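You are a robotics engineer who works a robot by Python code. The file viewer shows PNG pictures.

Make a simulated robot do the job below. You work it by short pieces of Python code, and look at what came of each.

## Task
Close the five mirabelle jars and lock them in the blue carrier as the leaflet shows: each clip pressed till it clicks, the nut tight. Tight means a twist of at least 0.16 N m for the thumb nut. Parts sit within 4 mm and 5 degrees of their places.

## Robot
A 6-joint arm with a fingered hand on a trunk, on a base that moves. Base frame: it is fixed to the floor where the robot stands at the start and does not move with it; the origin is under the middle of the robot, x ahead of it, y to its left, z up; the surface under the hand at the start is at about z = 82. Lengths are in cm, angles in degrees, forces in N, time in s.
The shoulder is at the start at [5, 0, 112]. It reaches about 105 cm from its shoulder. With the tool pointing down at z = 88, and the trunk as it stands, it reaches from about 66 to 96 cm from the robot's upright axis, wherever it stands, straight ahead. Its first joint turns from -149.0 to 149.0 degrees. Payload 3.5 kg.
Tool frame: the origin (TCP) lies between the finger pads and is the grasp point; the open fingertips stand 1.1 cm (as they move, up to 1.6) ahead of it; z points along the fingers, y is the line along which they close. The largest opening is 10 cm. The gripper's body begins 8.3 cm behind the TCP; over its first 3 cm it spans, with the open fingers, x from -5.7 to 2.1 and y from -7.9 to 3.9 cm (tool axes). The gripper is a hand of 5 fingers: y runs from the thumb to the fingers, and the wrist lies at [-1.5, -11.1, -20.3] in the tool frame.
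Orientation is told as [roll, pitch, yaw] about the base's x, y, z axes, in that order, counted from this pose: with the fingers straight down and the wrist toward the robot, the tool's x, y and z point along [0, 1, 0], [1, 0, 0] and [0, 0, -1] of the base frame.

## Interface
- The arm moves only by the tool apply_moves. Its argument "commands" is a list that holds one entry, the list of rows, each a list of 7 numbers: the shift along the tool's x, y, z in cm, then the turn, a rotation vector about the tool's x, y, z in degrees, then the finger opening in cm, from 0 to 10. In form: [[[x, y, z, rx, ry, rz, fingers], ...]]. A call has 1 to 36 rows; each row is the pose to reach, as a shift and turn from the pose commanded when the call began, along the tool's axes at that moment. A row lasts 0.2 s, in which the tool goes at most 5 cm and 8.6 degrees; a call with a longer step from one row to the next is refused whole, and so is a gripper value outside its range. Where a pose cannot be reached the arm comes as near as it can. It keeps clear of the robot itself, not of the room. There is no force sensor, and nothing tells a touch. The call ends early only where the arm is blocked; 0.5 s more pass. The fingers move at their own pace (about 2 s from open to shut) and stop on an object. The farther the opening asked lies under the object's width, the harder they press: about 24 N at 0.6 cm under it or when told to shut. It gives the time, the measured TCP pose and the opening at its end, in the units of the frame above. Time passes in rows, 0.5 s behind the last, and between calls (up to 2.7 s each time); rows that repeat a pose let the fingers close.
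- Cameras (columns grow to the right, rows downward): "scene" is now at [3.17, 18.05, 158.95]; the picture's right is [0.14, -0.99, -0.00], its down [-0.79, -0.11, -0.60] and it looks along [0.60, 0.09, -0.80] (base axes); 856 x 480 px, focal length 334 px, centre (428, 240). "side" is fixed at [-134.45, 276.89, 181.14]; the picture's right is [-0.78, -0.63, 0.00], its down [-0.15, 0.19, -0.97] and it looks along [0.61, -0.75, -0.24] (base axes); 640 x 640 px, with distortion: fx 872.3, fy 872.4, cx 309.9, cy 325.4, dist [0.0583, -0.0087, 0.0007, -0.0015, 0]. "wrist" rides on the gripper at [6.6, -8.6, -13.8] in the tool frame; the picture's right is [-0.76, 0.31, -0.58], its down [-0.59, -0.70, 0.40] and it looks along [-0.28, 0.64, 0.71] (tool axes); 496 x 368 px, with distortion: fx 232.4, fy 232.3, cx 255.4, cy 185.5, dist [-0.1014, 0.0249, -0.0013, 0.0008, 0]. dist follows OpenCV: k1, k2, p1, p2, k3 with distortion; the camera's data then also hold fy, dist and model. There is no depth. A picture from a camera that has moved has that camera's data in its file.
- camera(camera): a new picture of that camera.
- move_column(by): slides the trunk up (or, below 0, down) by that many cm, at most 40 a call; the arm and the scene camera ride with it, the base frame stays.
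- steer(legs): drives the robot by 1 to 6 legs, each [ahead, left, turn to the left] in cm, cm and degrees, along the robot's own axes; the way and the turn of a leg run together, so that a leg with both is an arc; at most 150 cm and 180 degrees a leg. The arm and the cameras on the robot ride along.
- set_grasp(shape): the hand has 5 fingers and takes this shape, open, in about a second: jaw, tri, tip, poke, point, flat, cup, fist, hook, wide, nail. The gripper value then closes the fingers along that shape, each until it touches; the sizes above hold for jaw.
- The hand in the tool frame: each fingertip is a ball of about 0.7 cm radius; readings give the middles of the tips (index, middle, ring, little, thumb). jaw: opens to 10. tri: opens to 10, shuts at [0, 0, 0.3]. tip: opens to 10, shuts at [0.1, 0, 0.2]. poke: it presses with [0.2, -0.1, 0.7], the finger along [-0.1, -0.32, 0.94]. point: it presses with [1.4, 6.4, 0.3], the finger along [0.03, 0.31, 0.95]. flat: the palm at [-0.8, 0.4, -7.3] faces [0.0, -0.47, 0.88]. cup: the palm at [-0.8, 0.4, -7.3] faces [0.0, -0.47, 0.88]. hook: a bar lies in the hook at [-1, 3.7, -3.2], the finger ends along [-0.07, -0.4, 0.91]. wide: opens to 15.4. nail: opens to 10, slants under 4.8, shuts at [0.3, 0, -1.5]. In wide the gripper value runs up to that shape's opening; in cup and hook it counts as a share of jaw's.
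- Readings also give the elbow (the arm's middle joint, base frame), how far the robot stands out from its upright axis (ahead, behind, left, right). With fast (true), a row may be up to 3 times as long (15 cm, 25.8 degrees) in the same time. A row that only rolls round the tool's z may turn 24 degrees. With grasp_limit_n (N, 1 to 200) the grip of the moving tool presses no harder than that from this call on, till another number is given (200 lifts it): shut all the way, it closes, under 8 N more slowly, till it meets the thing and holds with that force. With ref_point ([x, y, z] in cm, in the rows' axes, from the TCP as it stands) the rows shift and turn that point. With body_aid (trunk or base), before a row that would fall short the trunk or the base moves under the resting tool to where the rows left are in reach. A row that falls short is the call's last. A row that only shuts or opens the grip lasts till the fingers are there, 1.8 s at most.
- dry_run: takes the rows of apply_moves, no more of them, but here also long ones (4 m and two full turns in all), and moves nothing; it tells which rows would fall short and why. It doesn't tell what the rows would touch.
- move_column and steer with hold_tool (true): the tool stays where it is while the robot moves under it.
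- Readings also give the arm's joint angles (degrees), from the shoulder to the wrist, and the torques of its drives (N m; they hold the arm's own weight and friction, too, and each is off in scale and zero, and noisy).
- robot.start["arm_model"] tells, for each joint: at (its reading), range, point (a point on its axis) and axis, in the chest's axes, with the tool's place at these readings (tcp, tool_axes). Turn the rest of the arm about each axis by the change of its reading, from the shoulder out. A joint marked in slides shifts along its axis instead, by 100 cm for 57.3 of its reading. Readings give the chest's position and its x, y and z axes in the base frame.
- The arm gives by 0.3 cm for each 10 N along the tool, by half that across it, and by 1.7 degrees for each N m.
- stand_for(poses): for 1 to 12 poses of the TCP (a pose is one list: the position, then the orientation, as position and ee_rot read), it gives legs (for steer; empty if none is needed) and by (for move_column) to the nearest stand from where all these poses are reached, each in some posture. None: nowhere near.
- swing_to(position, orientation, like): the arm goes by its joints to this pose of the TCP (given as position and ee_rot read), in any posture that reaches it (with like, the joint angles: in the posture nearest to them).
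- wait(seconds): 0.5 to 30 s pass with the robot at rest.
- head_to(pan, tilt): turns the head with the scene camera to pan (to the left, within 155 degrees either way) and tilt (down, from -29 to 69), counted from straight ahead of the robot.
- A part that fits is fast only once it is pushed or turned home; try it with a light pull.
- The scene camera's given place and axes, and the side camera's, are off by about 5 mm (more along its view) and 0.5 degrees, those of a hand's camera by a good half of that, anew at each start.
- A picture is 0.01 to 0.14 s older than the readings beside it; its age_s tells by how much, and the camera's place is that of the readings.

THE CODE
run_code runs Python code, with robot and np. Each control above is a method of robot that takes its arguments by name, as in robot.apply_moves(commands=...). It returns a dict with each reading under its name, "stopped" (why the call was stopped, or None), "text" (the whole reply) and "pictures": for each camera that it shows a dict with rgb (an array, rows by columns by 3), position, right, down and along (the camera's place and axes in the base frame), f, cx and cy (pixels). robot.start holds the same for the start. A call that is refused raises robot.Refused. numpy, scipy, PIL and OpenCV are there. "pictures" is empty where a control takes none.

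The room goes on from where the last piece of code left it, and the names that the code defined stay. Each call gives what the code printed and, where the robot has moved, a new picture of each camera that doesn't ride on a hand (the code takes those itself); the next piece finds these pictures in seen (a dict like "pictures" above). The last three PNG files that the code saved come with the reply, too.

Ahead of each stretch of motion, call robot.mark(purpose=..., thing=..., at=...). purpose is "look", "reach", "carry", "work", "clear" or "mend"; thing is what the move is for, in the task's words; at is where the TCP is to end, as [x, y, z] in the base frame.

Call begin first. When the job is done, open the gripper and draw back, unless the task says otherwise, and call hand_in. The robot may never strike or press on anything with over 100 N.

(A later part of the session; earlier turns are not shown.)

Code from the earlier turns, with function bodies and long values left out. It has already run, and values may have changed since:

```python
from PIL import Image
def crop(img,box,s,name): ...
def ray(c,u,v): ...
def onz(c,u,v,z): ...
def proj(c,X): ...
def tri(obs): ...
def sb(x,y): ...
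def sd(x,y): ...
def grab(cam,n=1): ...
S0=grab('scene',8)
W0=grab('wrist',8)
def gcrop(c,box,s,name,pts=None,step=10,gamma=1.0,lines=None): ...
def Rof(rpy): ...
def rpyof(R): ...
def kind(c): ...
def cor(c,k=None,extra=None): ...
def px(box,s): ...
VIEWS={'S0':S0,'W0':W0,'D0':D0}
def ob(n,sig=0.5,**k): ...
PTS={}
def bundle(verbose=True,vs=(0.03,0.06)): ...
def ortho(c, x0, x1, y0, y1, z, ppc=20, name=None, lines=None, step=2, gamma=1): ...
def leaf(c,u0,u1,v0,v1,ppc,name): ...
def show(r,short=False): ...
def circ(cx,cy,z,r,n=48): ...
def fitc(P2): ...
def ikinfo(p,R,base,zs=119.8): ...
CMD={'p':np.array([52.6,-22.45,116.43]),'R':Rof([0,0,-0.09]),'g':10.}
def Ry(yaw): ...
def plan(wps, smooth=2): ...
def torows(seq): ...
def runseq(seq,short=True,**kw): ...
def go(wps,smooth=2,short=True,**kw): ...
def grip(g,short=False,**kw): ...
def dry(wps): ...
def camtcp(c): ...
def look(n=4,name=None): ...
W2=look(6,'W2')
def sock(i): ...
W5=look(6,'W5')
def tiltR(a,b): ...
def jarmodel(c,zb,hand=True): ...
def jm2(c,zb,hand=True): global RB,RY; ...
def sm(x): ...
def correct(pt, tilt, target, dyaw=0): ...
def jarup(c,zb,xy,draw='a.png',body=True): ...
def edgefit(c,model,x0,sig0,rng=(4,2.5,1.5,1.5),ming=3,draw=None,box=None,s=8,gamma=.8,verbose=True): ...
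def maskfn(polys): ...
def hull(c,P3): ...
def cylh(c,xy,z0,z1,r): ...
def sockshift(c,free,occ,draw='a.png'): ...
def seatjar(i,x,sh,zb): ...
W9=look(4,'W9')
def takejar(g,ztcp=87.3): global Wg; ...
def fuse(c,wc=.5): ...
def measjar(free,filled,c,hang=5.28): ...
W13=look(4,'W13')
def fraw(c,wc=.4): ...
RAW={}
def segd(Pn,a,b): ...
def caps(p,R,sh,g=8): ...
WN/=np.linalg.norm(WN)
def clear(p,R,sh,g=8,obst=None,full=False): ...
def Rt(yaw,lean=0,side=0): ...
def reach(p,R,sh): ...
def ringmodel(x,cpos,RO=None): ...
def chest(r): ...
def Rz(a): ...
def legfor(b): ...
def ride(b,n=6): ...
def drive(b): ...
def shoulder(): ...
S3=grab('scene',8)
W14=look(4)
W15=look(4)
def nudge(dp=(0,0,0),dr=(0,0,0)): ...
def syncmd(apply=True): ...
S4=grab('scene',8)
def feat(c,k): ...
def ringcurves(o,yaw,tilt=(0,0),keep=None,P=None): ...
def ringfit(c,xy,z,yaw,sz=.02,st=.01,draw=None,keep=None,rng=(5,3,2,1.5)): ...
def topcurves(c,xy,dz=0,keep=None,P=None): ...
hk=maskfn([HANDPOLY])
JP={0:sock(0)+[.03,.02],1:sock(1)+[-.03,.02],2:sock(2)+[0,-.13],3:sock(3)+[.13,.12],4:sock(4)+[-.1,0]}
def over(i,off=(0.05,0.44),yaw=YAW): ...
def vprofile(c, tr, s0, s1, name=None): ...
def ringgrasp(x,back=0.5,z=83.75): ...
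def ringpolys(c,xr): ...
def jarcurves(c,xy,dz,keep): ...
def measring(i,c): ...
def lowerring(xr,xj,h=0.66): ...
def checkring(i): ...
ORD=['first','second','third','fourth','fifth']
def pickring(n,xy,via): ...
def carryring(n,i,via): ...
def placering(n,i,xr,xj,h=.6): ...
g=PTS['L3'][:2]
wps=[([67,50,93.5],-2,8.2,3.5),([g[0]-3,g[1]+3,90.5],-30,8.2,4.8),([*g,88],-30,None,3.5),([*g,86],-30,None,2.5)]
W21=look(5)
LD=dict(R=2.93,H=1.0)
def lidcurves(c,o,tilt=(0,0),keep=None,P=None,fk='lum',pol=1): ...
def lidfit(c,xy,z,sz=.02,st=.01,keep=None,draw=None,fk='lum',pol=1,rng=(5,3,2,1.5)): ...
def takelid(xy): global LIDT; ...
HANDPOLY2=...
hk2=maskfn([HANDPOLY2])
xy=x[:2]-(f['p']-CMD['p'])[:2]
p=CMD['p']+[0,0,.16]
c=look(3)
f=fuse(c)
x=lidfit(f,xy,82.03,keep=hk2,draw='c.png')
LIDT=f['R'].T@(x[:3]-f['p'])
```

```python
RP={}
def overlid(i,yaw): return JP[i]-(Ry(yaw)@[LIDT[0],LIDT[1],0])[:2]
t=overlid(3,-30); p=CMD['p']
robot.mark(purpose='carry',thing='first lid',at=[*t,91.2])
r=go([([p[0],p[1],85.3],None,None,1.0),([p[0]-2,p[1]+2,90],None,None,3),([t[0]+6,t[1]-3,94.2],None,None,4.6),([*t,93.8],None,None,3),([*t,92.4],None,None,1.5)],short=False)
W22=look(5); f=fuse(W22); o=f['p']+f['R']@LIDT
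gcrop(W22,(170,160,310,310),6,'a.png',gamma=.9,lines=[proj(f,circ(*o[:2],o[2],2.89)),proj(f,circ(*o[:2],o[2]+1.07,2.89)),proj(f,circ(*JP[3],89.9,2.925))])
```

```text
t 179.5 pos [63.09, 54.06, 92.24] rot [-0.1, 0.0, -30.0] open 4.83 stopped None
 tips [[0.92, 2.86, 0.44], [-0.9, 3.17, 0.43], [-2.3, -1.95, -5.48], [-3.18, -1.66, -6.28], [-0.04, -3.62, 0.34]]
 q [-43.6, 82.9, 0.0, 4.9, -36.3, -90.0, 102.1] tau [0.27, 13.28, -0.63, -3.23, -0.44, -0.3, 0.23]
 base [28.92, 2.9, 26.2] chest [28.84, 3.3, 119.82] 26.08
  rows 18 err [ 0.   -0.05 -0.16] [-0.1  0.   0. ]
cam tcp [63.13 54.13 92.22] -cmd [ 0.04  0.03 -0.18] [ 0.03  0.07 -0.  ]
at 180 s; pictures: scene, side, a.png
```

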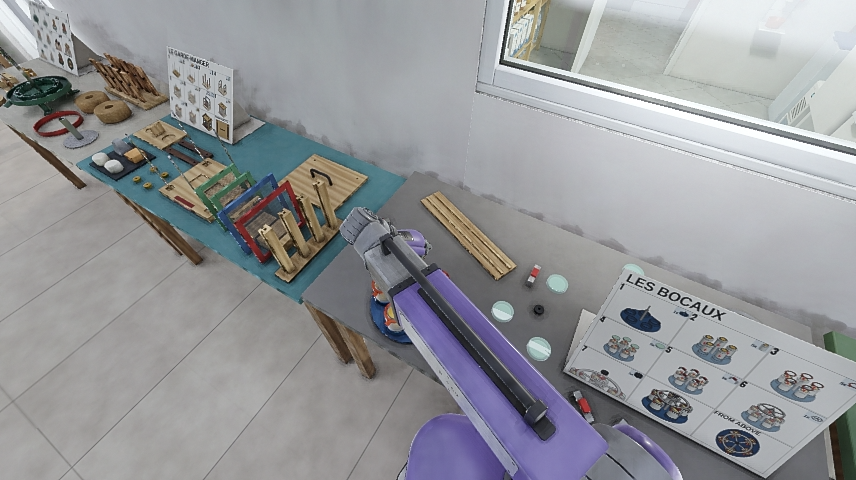

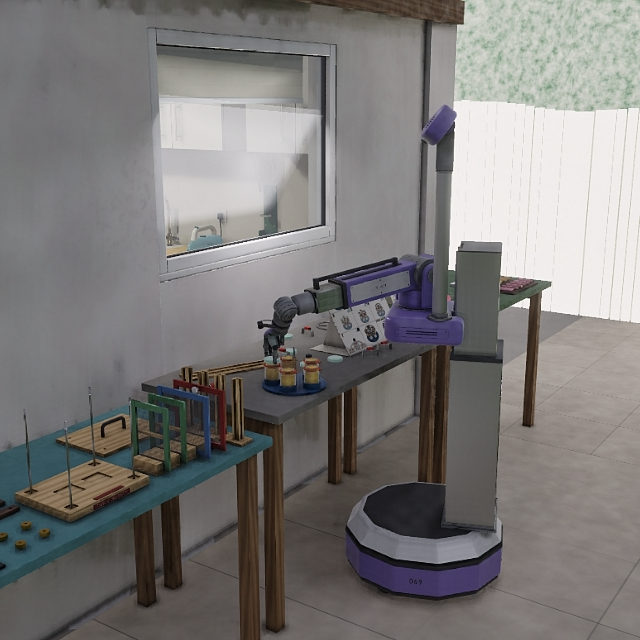

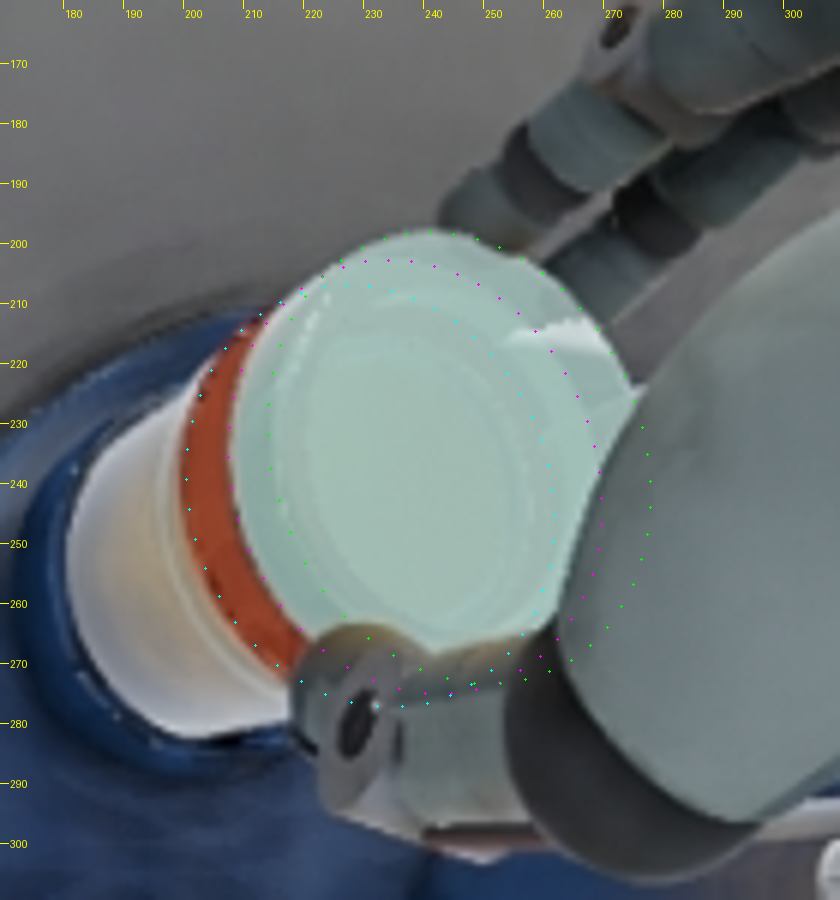

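```python
ROFF={2:[.05,-.02],1:[-.03,.08],0:[.05,.04],4:[-.06,.08],3:[.07,.02]}
def measlid(i,c):
    f=fuse(c); o=f['p']+f['R']@LIDT
    xl=edgefit(f,lambda x:lidcurves(f,x[:3],x[3:5],hk2,None,'grn',1),[*o,0,0],[.4,.4,.06,2,2],rng=(3,2,1.5),ming=1.5,draw='a.png'); print('in tool',f['R'].T@(xl[:3]-f['p']))
    kp=maskfn([HANDPOLY2,cylh(f,xl[:2],xl[2]-.05,xl[2]+1.1,3.02)])
    def m(x):
        o=np.r_[x[:2]+ROFF[i],89.9+x[2]]; rc=ringcurves(o,5.2,(0,0),kp); jc=jarcurves(f,x[:2],x[2],kp)
        return [rc[0]]+rc[2:]+jc[3:]
    xj=edgefit(f,m,[*JP[i],0],[.12,.12,.07],rng=(3,2,1.5),draw='b.png'); print('JP',JP[i],'lid-jar',xl[:2]-xj[:2],'h',xl[2]-xj[2]-89.9)
    return xl,xj
xl,xj=measlid(3,W22)
```

```text
fit [62.83  53.967 91.071 -0.28  -0.525] +- [0.03 0.04 0.06 1.21 1.5 ] n [10, 21] mad 0.09
in tool [-0.249 -0.165  1.245]
fit [62.71  54.037 -0.03 ] +- [0.02 0.03 0.06] n [18, 0, 0, 0, 2, 10] mad 0.14
JP [62.839 53.982] lid-jar [ 0.12 -0.07] h 1.2001064584647878
at 180 s; pictures: a.png, b.png
```

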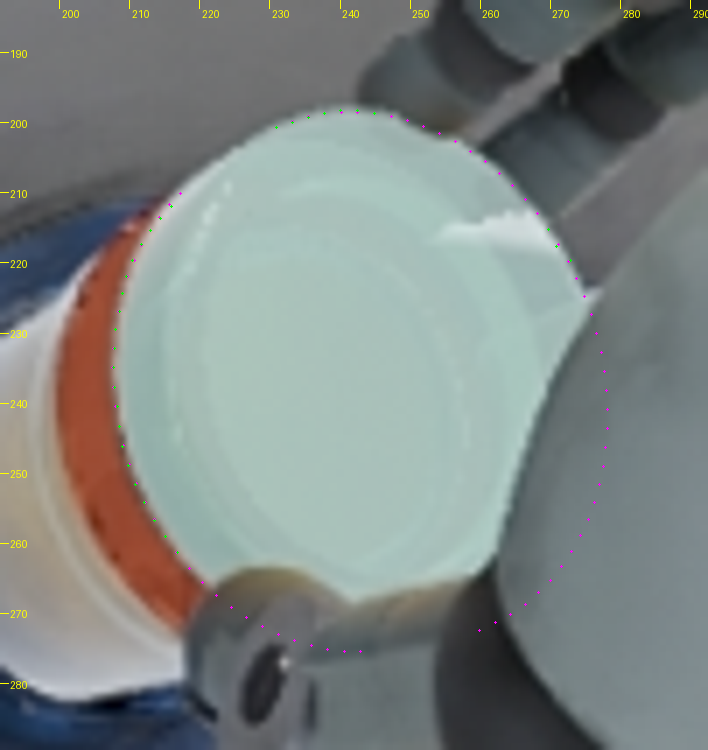

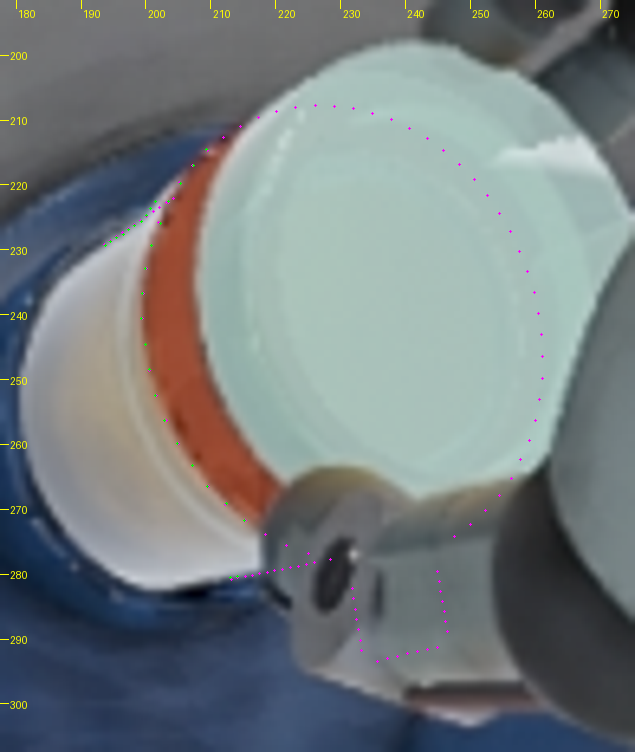

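```python
def lowerlid(i,xl,xj,k=.6):
    tgt=JP[i]+k*(xj[:2]-JP[i]); d=np.r_[tgt-xl[:2],0]; dz=-(xl[2]-xj[2]-89.9)-.03; p=CMD['p']+d
    r=go([(p+[0,0,-.3],None,None,.5),(p+[0,0,dz],None,None,.5)],smooth=1); print(r['joint torques'])
    return measlid(i,look(3))
xl2,xj2=lowerlid(3,xl,xj)
```

```text
t 180.8 pos [63.01, 54.14, 91.22] rot [-0.1, 0.0, -30.0] open 4.83 stopped None
  rows 4 err [-0.01 -0.02  0.05] [-0.1  0.   0. ]
[-0.07, 12.78, -0.41, -2.59, -0.31, -0.3, 0.2]
cam tcp [63.01 54.21 91.11] -cmd [-0.01  0.05 -0.06] [ 0.06  0.06 -0.07]
fit [62.758 53.939 89.938 -0.652 -1.158] +- [0.03 0.04 0.06 1.21 1.52] n [10, 22] mad 0.14
in tool [-0.323 -0.11   1.234]
fit [62.661 54.085 -0.033] +- [0.03 0.03 0.07] n [12, 0, 0, 0, 0, 12] mad 0.19
JP [62.839 53.982] lid-jar [ 0.097 -0.146] h 0.07112941418382945
at 181 s; pictures: scene, side, a.png, b.png
```

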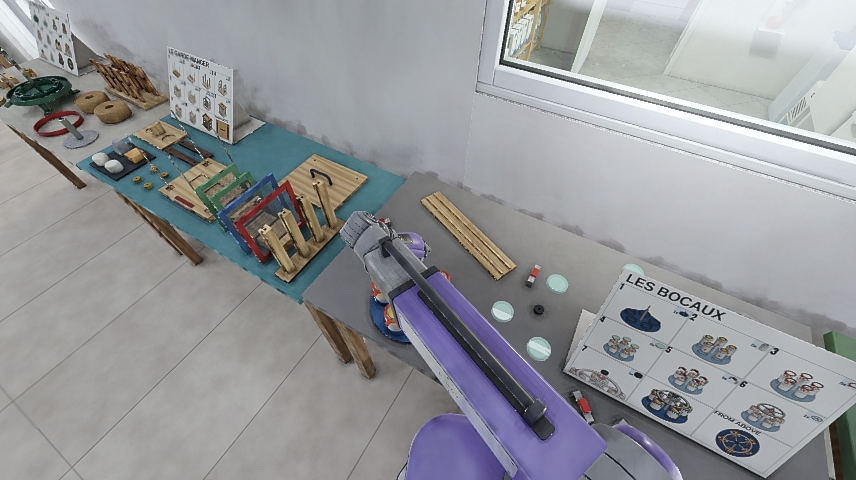

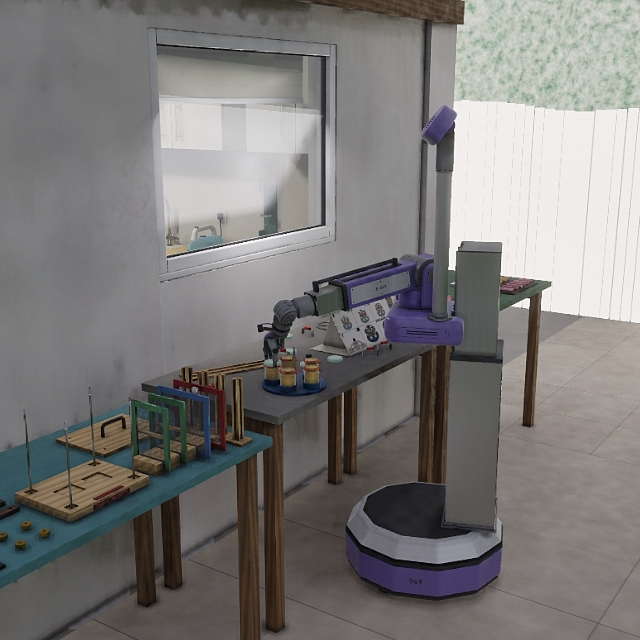

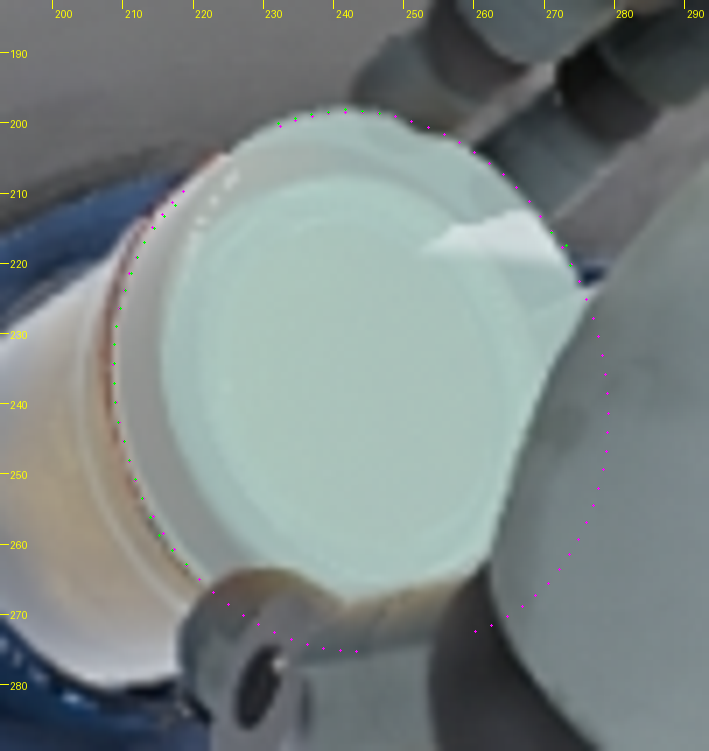

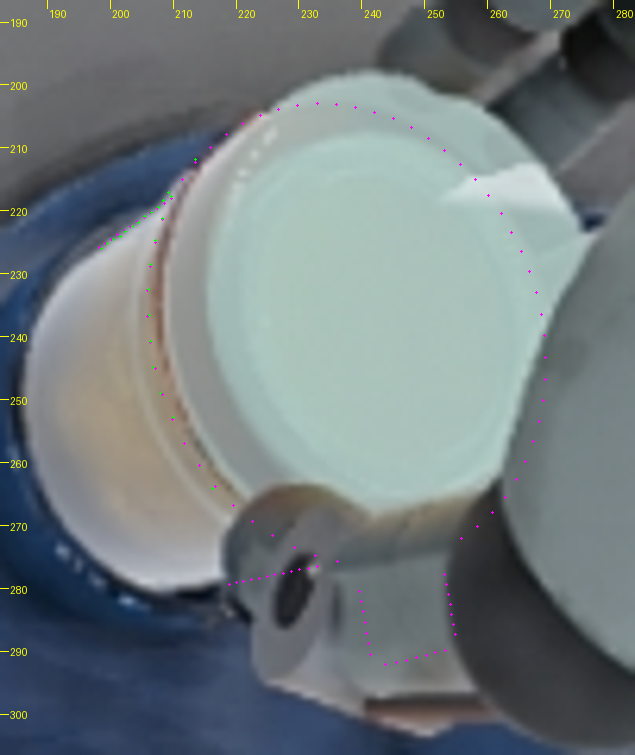

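```python
def releaselid(n,i):
    robot.mark(purpose='clear',thing=ORD[n]+' lid',at=[*CMD['p'][:2],93.8])
    grip(7.4,short=True); go([(CMD['p']+[0,0,2.7],None,None,1.5)],smooth=1)
    c=look(4); f=fuse(c)
    xl=edgefit(f,lambda x:lidcurves(f,x[:3],x[3:5],hk,None,'grn',1),[*JP[i],89.9,0,0],[.4,.4,.3,4,4],rng=(3,2,1.5),ming=1.5); print('JP',JP[i])
    gcrop(c,(175,180,275,295),7,'a.png',gamma=.9,lines=[proj(f,circ(*JP[i],89.9,2.89)),proj(f,circ(*JP[i],90.97,2.89))])
    return c,xl
c,xl=releaselid(0,3)
# clip geometry and stands behind the leaflet
gcrop(W15,(95,125,185,195),11,'b.png')
for sxy in [(22,30),(24,35),(26,40),(22,38),(28,45)]:
    sh=np.array([*sxy,119.75]); b=[]
    for yaw in range(-90,-20,5):
        R=Ry(yaw); p=[101.25,1.06,83.3]; L,q5=reach(p,R,sh)
        if L<80.3: b.append((clear(p,R,sh,8),yaw,round(L,1)))
    print(sxy,sorted(b,key=lambda t:-t[0][0])[:2])
```

```text
t 182.5 pos [63.03, 54.16, 91.17] rot [-0.1, 0.0, -30.0] open 7.14 stopped None
  rows 1 err [0.01 0.   0.  ] [-0.1  0.   0. ]
t 183.5 pos [62.94, 54.24, 93.76] rot [0.0, 0.1, -30.0] open 7.14 stopped None
  rows 3 err [-0.08  0.08 -0.11] [0.  0.1 0. ]
cam tcp [63.06 54.22 93.92] -cmd [0.04 0.06 0.05] [ 0.06 -0.04  0.04]
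fit [62.802 53.994 90.082  0.035 -1.086] +- [0.05 0.08 0.14 1.46 1.68] n [25, 24] mad 0.11
JP [62.839 53.982]
(22, 30) [((np.float64(1.1), 'fore'), -65, np.float64(77.5)), ((np.float64(0.7), 'wall_cam'), -70, np.float64(78.1))]
(24, 35) [((np.float64(1.8), 'wall_cam'), -65, np.float64(77.0)), ((np.float64(1.6), 'fore'), -60, np.float64(76.5))]
(26, 40) [((np.float64(2.7), 'fore'), -60, np.float64(76.4)), ((np.float64(2.0), 'fore'), -55, np.float64(76.0))]
(22, 38) [((np.float64(2.1), 'fore'), -60, np.float64(79.3)), ((np.float64(1.8), 'wall_cam'), -65, np.float64(79.8))]
(28, 45) [((np.float64(2.9), 'wall_fing'), -55, np.float64(76.5)), ((np.float64(2.8), 'wall_cam'), -60, np.float64(76.8))]
at 184 s; pictures: scene, side, a.png, b.png
```

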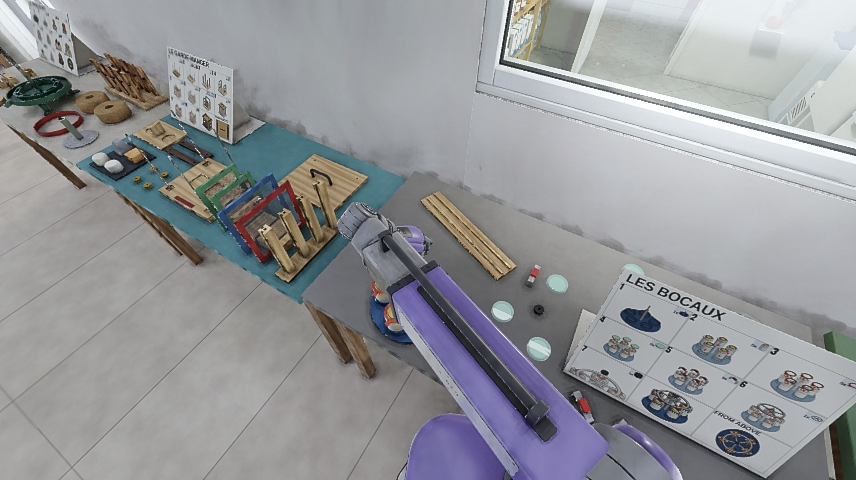

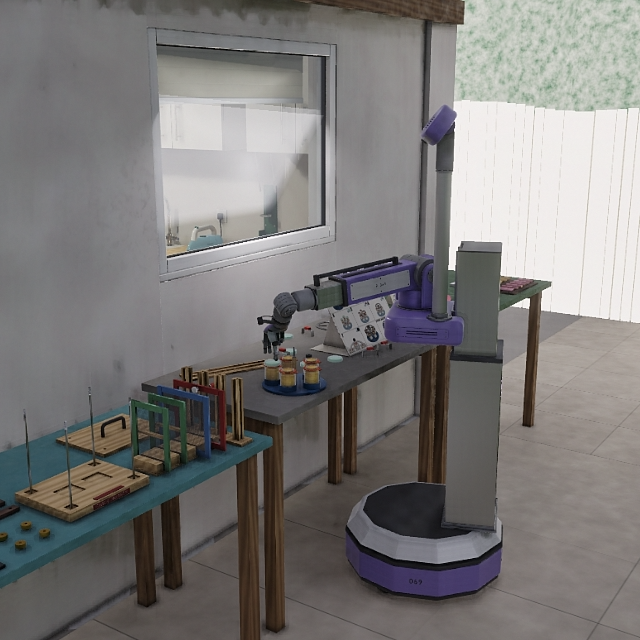

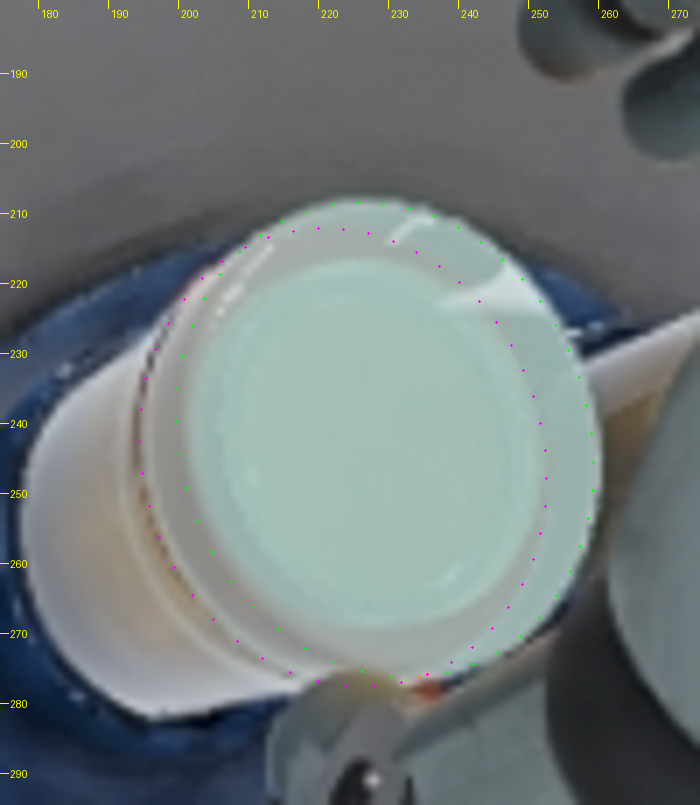

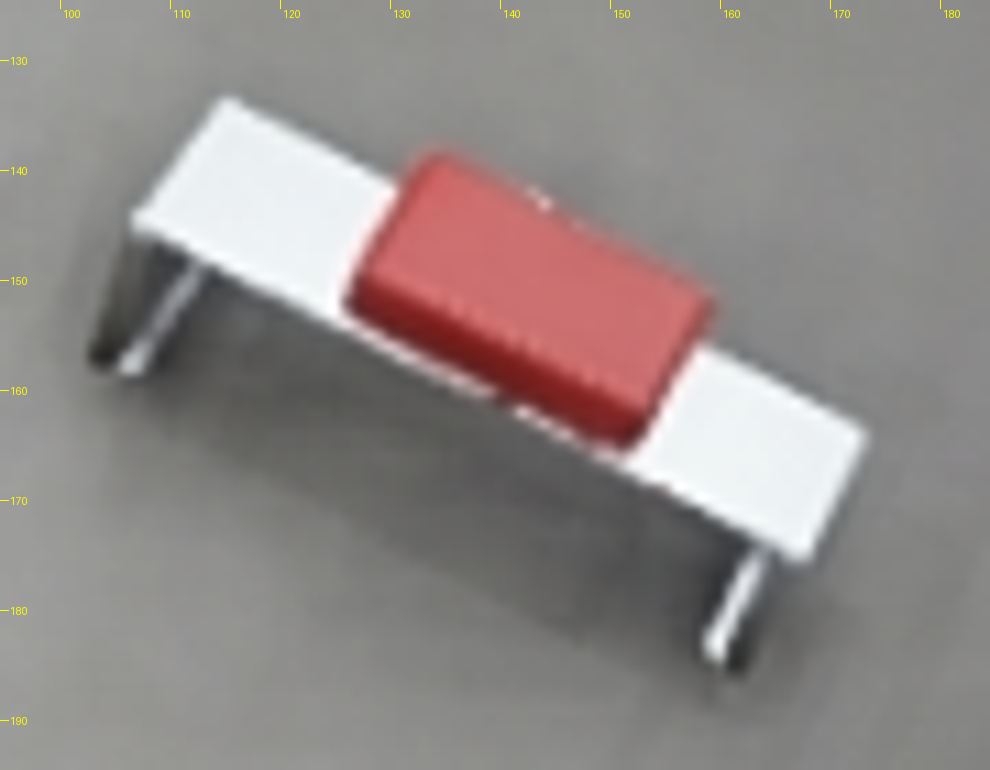

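```python
ims=[gcrop(S0,(315,20,365,60),10,None),gcrop(S3,(260,115,310,155),10,None),gcrop(S4,(440,50,490,90),10,None),gcrop(S0,(715,30,765,70),10,None),gcrop(S3,(590,20,640,60),10,None),gcrop(W0,(375,50,425,90),10,None)]
im=Image.new('RGB',(1500,800))
for i,m in enumerate(ims): im.paste(m,((i%3)*500,(i//3)*400))
im.save('a.png')
```

```text
at 184 s; pictures: a.png
```

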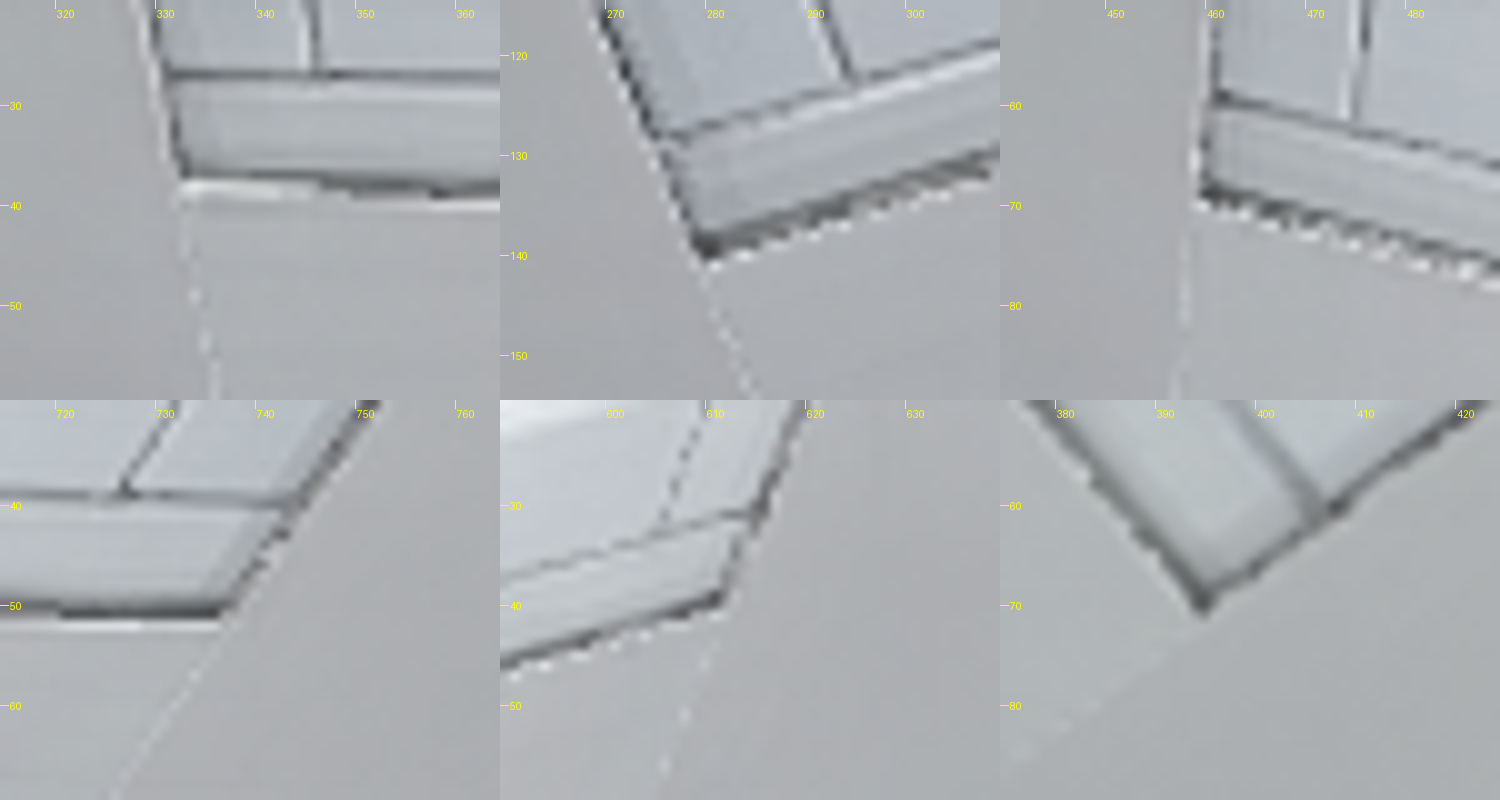

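```python
a_=tri([(cor(S0),332.8,37.5),(cor(S3),280,140),(cor(S4),459.8,69.3)]); b_=tri([(cor(S0),737,51),(cor(S3),611.5,39.7),(cor(W0),394.7,70.7)]); print(a_,b_)
print(a_[0]@WN-np.array([102.0,80.8,0])@WN,b_[0]@WN-np.array([102.0,80.8,0])@WN)
```

```text
(array([109.814,  63.222, 115.194]), [array([0.2, 0.3]), array([0.1, 0.3]), array([ 0. , -0.5])]) (array([118.308, -55.894, 115.149]), [array([-0.3, -0.2]), array([ 0.5, -0.5]), array([-0.8,  0.5])])
6.534039845612838 6.4673793444472665
at 184 s; pictures: none, as the robot has not moved
```

```python
W0_=np.array([102.0,80.8,0])@WN+6.0
for sxy in [(20,28),(22,30),(24,35),(22,38),(26,40)]:
    sh=np.array([*sxy,119.75]); b=[]
    for yaw in range(-110,-20,5):
        R=Ry(yaw); p=[101.25,1.06,83.3]; L,q5=reach(p,R,sh)
        if L<80.3: b.append((clear(p,R,sh,8),yaw,round(L,1)))
    print(sxy,sorted(b,key=lambda t:-t[0][0])[:2])
c15=cor(VIEWS['W15']); c14=cor(VIEWS['W14']); wq=px((95,125),11)
for z in (84.5,84.8):
    Q=np.array([onz(c15,*wq(*p),z) for p in [(224,95),(131,220),(808,563),(869,432)]]); print(z,Q[:,:2].mean(0),np.linalg.norm(Q-np.roll(Q,1,0),axis=1),np.degrees(np.arctan2(*(Q[0]+Q[1]-Q[2]-Q[3])[1::-1])))
for z in (85.2,85.5):
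    Q=np.array([onz(c15,*wq(*p),z) for p in [(432,147),(360,268),(646,412),(716,297)]]); print(z,Q[:,:2].mean(0),np.linalg.norm(Q-np.roll(Q,1,0),axis=1),np.degrees(np.arctan2(*(Q[0]+Q[1]-Q[2]-Q[3])[1::-1])))
print('feet',onz(c15,*wq(93,365),82.03),onz(c15,*wq(742,675),82.03),'hooks',onz(c15,*wq(137,375),82.3),onz(c15,*wq(708,655),82.3))
ims=[gcrop(W14,(168,185,232,228),10,None,gamma=.8),gcrop(W13,(122,20,186,70),10,None,gamma=.8),gcrop(W5,(88,10,152,60),10,None,gamma=.8),gcrop(W9,(215,130,279,175),10,None,gamma=.8)]
im=Image.new('RGB',(1280,1000))
for i,m in enumerate(ims): im.paste(m,((i%2)*640,(i//2)*500))
im.save('a.png')
gcrop(W2,(0,50,130,165),9,'b.png')
```

```text
(20, 28) [((np.float64(1.1), 'fore'), -70, np.float64(79.6)), ((np.float64(0.6), 'fore'), -65, np.float64(78.9))]
(22, 30) [((np.float64(2.5), 'fore'), -80, np.float64(79.7)), ((np.float64(2.1), 'fore'), -75, np.float64(78.9))]
(24, 35) [((np.float64(3.7), 'fore'), -80, np.float64(79.1)), ((np.float64(3.3), 'fore'), -75, np.float64(78.3))]
(22, 38) [((np.float64(2.7), 'fore'), -65, np.float64(79.8)), ((np.float64(2.1), 'fore'), -60, np.float64(79.3))]
(26, 40) [((np.float64(4.5), 'fore'), -75, np.float64(78.2)), ((np.float64(3.9), 'wall_cam'), -80, np.float64(78.9))]
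84.5 [96.601 -8.084] [6.379 1.594 6.398 1.63 ] -8.757178620726588
84.8 [96.613 -7.895] [6.291 1.572 6.31  1.607] -8.757178620726624
85.2 [96.61  -8.237] [2.757 1.484 2.649 1.473] -8.370405653257363
85.5 [96.622 -8.039] [2.718 1.463 2.611 1.452] -8.370405653257327
feet [99.941 -7.671 82.03 ] [93.471 -6.716 82.03 ] hooks [99.544 -7.575 82.3  ] [93.884 -6.673 82.3  ]
at 184 s; pictures: a.png, b.png
```

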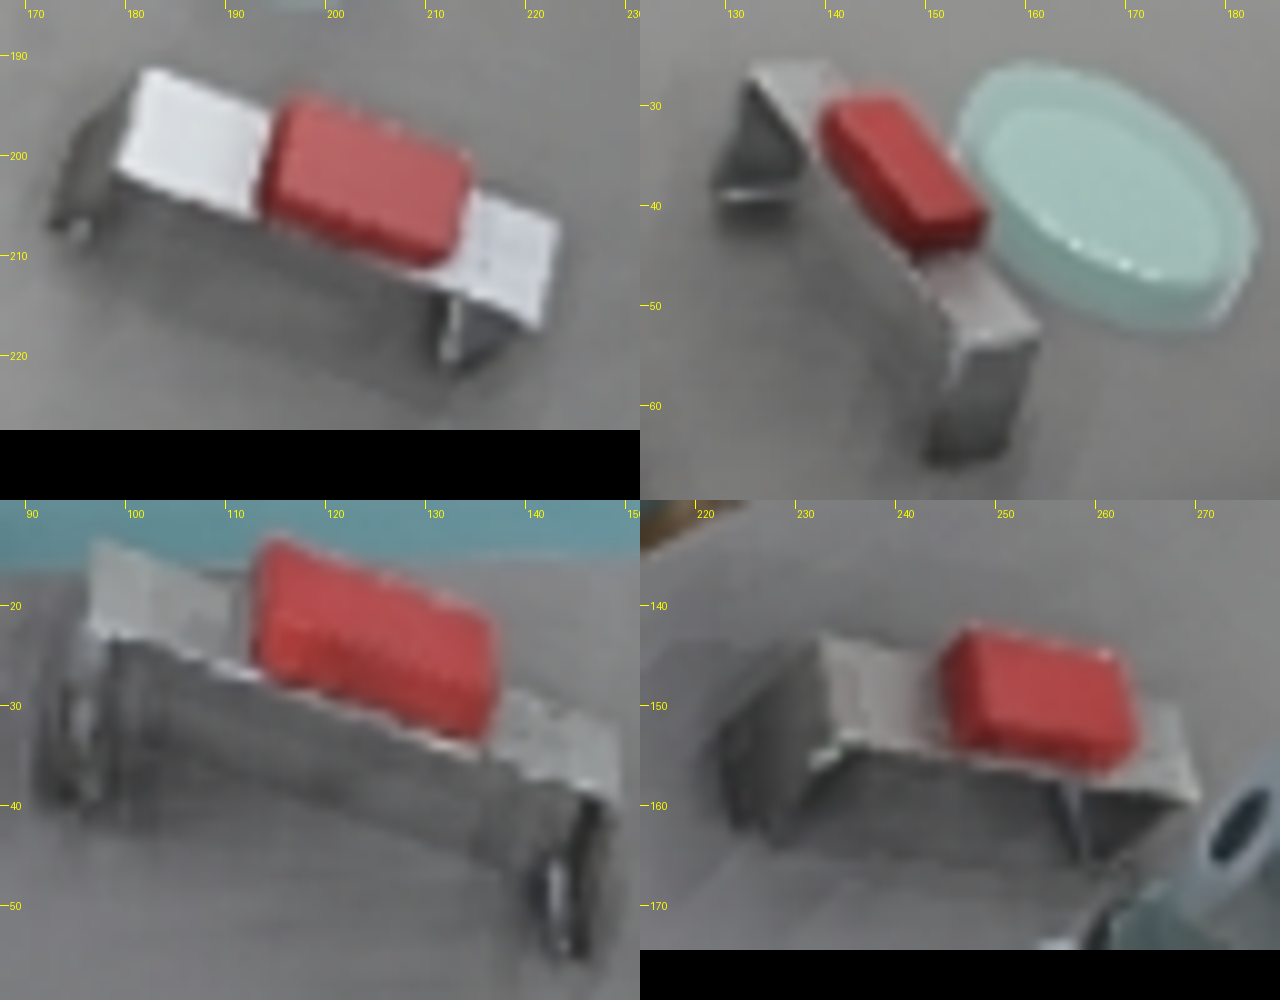

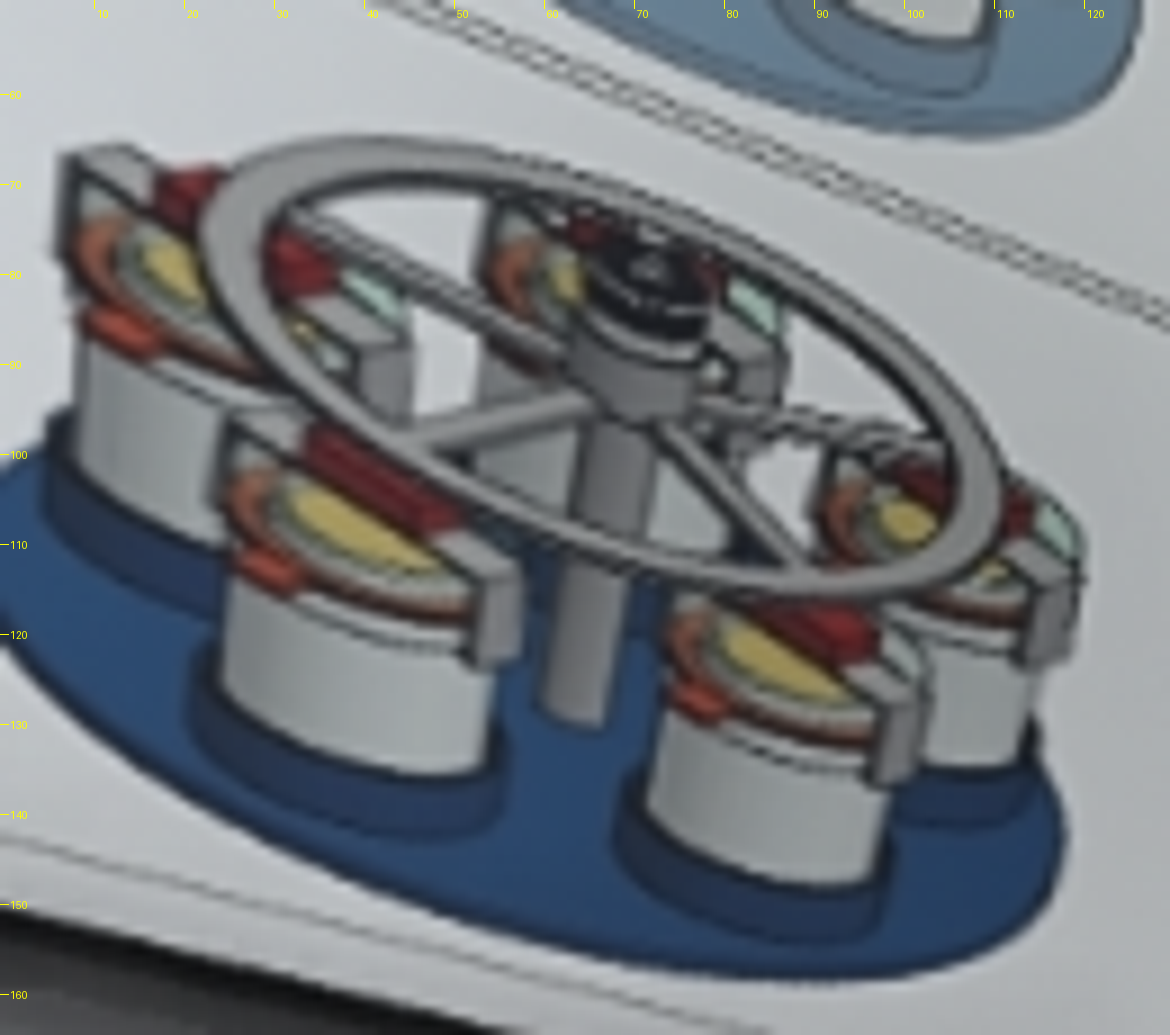

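```python
print('legs',onz(cor(S0),328,361,0),onz(cor(S0),297,359,0),onz(cor(S0),574,380,0),onz(cor(S0),606,384,0))
RODP=np.array([[56.92,48.95,z] for z in np.arange(84,96.5,.5)])
def rodclear(p,R,sh,g=8):
    o={k:segd(RODP,a,b).min()-r_-.45 for k,(a,b,r_) in caps(p,R,sh,g).items()}; k=min(o,key=o.get); return round(o[k],1),k
for p,R,sh in ride([20.7,39.3,-28],8): print(p.round(1),rpyof(R).round(0),sh.round(1),clear(p,R,sh),rodclear(p,R,sh))
gcrop(grab('side',4),(340,220,520,400),6,'a.png',step=20)
```

```text
legs [46.334 71.812  0.   ] [45.1   86.559  0.   ] [ 54.414 -41.342   0.   ] [ 54.748 -55.392   0.   ]
[63.  54.2 93.9] [  0.   0. -30.] [ 33.3   5.5 119.8] (np.float64(33.8), 'upper') (np.float64(2.8), 'curl')
[66.3 53.5 93.9] [  0.   0. -38.] [ 30.4   9.3 119.8] (np.float64(35.3), 'upper') (np.float64(5.0), 'curl')
[69.5 52.5 93.9] [  0.   0. -45.] [ 28.   13.5 119.8] (np.float64(35.4), 'wall_fing') (np.float64(7.6), 'curl')
[72.6 51.  93.9] [  0.   0. -53.] [ 26.1  17.9 119.8] (np.float64(33.0), 'wall_fing') (np.float64(10.2), 'curl')
[75.4 49.1 93.9] [  0.   0. -61.] [ 24.9  22.6 119.8] (np.float64(30.2), 'wall_cam') (np.float64(12.3), 'upper')
[77.9 46.8 93.9] [  0.   0. -69.] [ 24.3  27.4 119.8] (np.float64(26.2), 'wall_cam') (np.float64(12.6), 'upper')
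[80.1 44.3 93.9] [  0.   0. -76.] [ 24.4  32.2 119.8] (np.float64(22.6), 'wall_cam') (np.float64(12.9), 'upper')
[82.  41.4 93.9] [  0.   0. -84.] [ 25.1  37.  119.8] (np.float64(19.5), 'wall_cam') (np.float64(13.3), 'upper')
at 184 s; pictures: a.png
```

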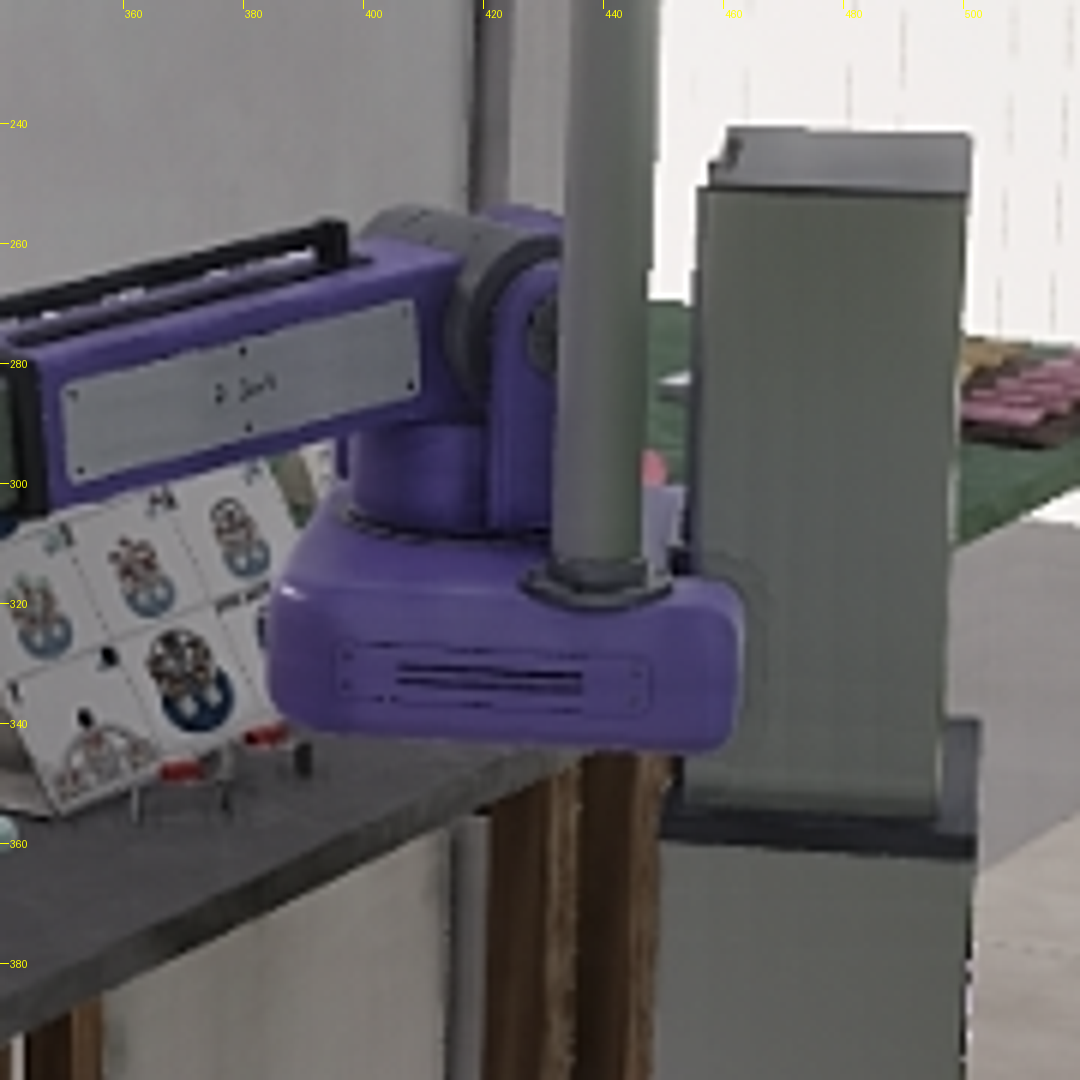

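```python
g=np.array([101.25,1.06])
robot.mark(purpose='reach',thing='second lid',at=[*g,83.25])
r=drive([20.7,39.3,-28]); sh=shoulder()
wps=[([98.5,14,91.5],-78,8.0,4.8),([*g,88],-77,None,3.5),([*g,86],-77,None,2.5)]
seq=plan(wps); print(min(clear(p,R,sh) for p,R,g_ in seq),max(round(reach(p,R,sh)[0],1) for p,R,g_ in seq),clear([*g,83.2],Ry(-77),sh),reach([*g,83.2],Ry(-77),sh))
assert min(clear(p,R,sh) for p,R,g_ in seq)[0]>2.5
r=go(wps)
W23=look(5); f=fuse(W23); RAW['W23']=W23; VIEWS['W23']=fraw(W23); x=lidfit(f,g,82.03,draw='a.png')
gcrop(W23,(0,0,496,368),2.5,'b.png',step=20,gamma=.9)
```

```text
t 186.6 pos [81.99, 42.65, 93.77] rot [-0.1, -0.1, -83.9] open 7.14 stopped None
 tips [[0.92, 4.46, 0.29], [-0.88, 4.43, 0.39], [-2.42, -1.72, -4.06], [-3.26, -1.65, -4.87], [-0.03, -4.54, 0.34]]
 q [-43.8, 84.3, 0.0, 4.9, -36.3, -91.2, 101.3] tau [-0.35, 12.37, -0.55, -1.57, -0.43, -0.39, 0.22]
 base [20.61, 40.53, -27.7] chest [20.68, 40.37, 119.74] -27.78
 leg [ -9.1  37.2 -54.1] cmd [81.92 42.75 93.87] [  0.    0.  -83.9]
sync: dp [ 0.04 -0.18 -0.09] dR [ 0.1  -0.11  0.02] 9
(np.float64(4.2), 'fore') 78.1 (np.float64(4.2), 'fore') (np.float64(78.59482701553229), np.float64(60.83807238660717))
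t 189.8 pos [101.22, 0.89, 86.09] rot [0.1, 0.1, -77.3] open 7.91 stopped None
  rows 14 err [-0.03 -0.17  0.09] [ 0.1 -0.1 -0.3]
cam tcp [101.16   1.02  86.05] -cmd [-0.09 -0.04  0.05] [ 0.17  0.03 -0.35]
fit [101.253   1.006  82.037  -0.      0.   ] +- [0.01 0.01 0.02 0.01 0.01] n [44, 34] mad 0.1
at 190 s; pictures: scene, side, a.png, b.png
```

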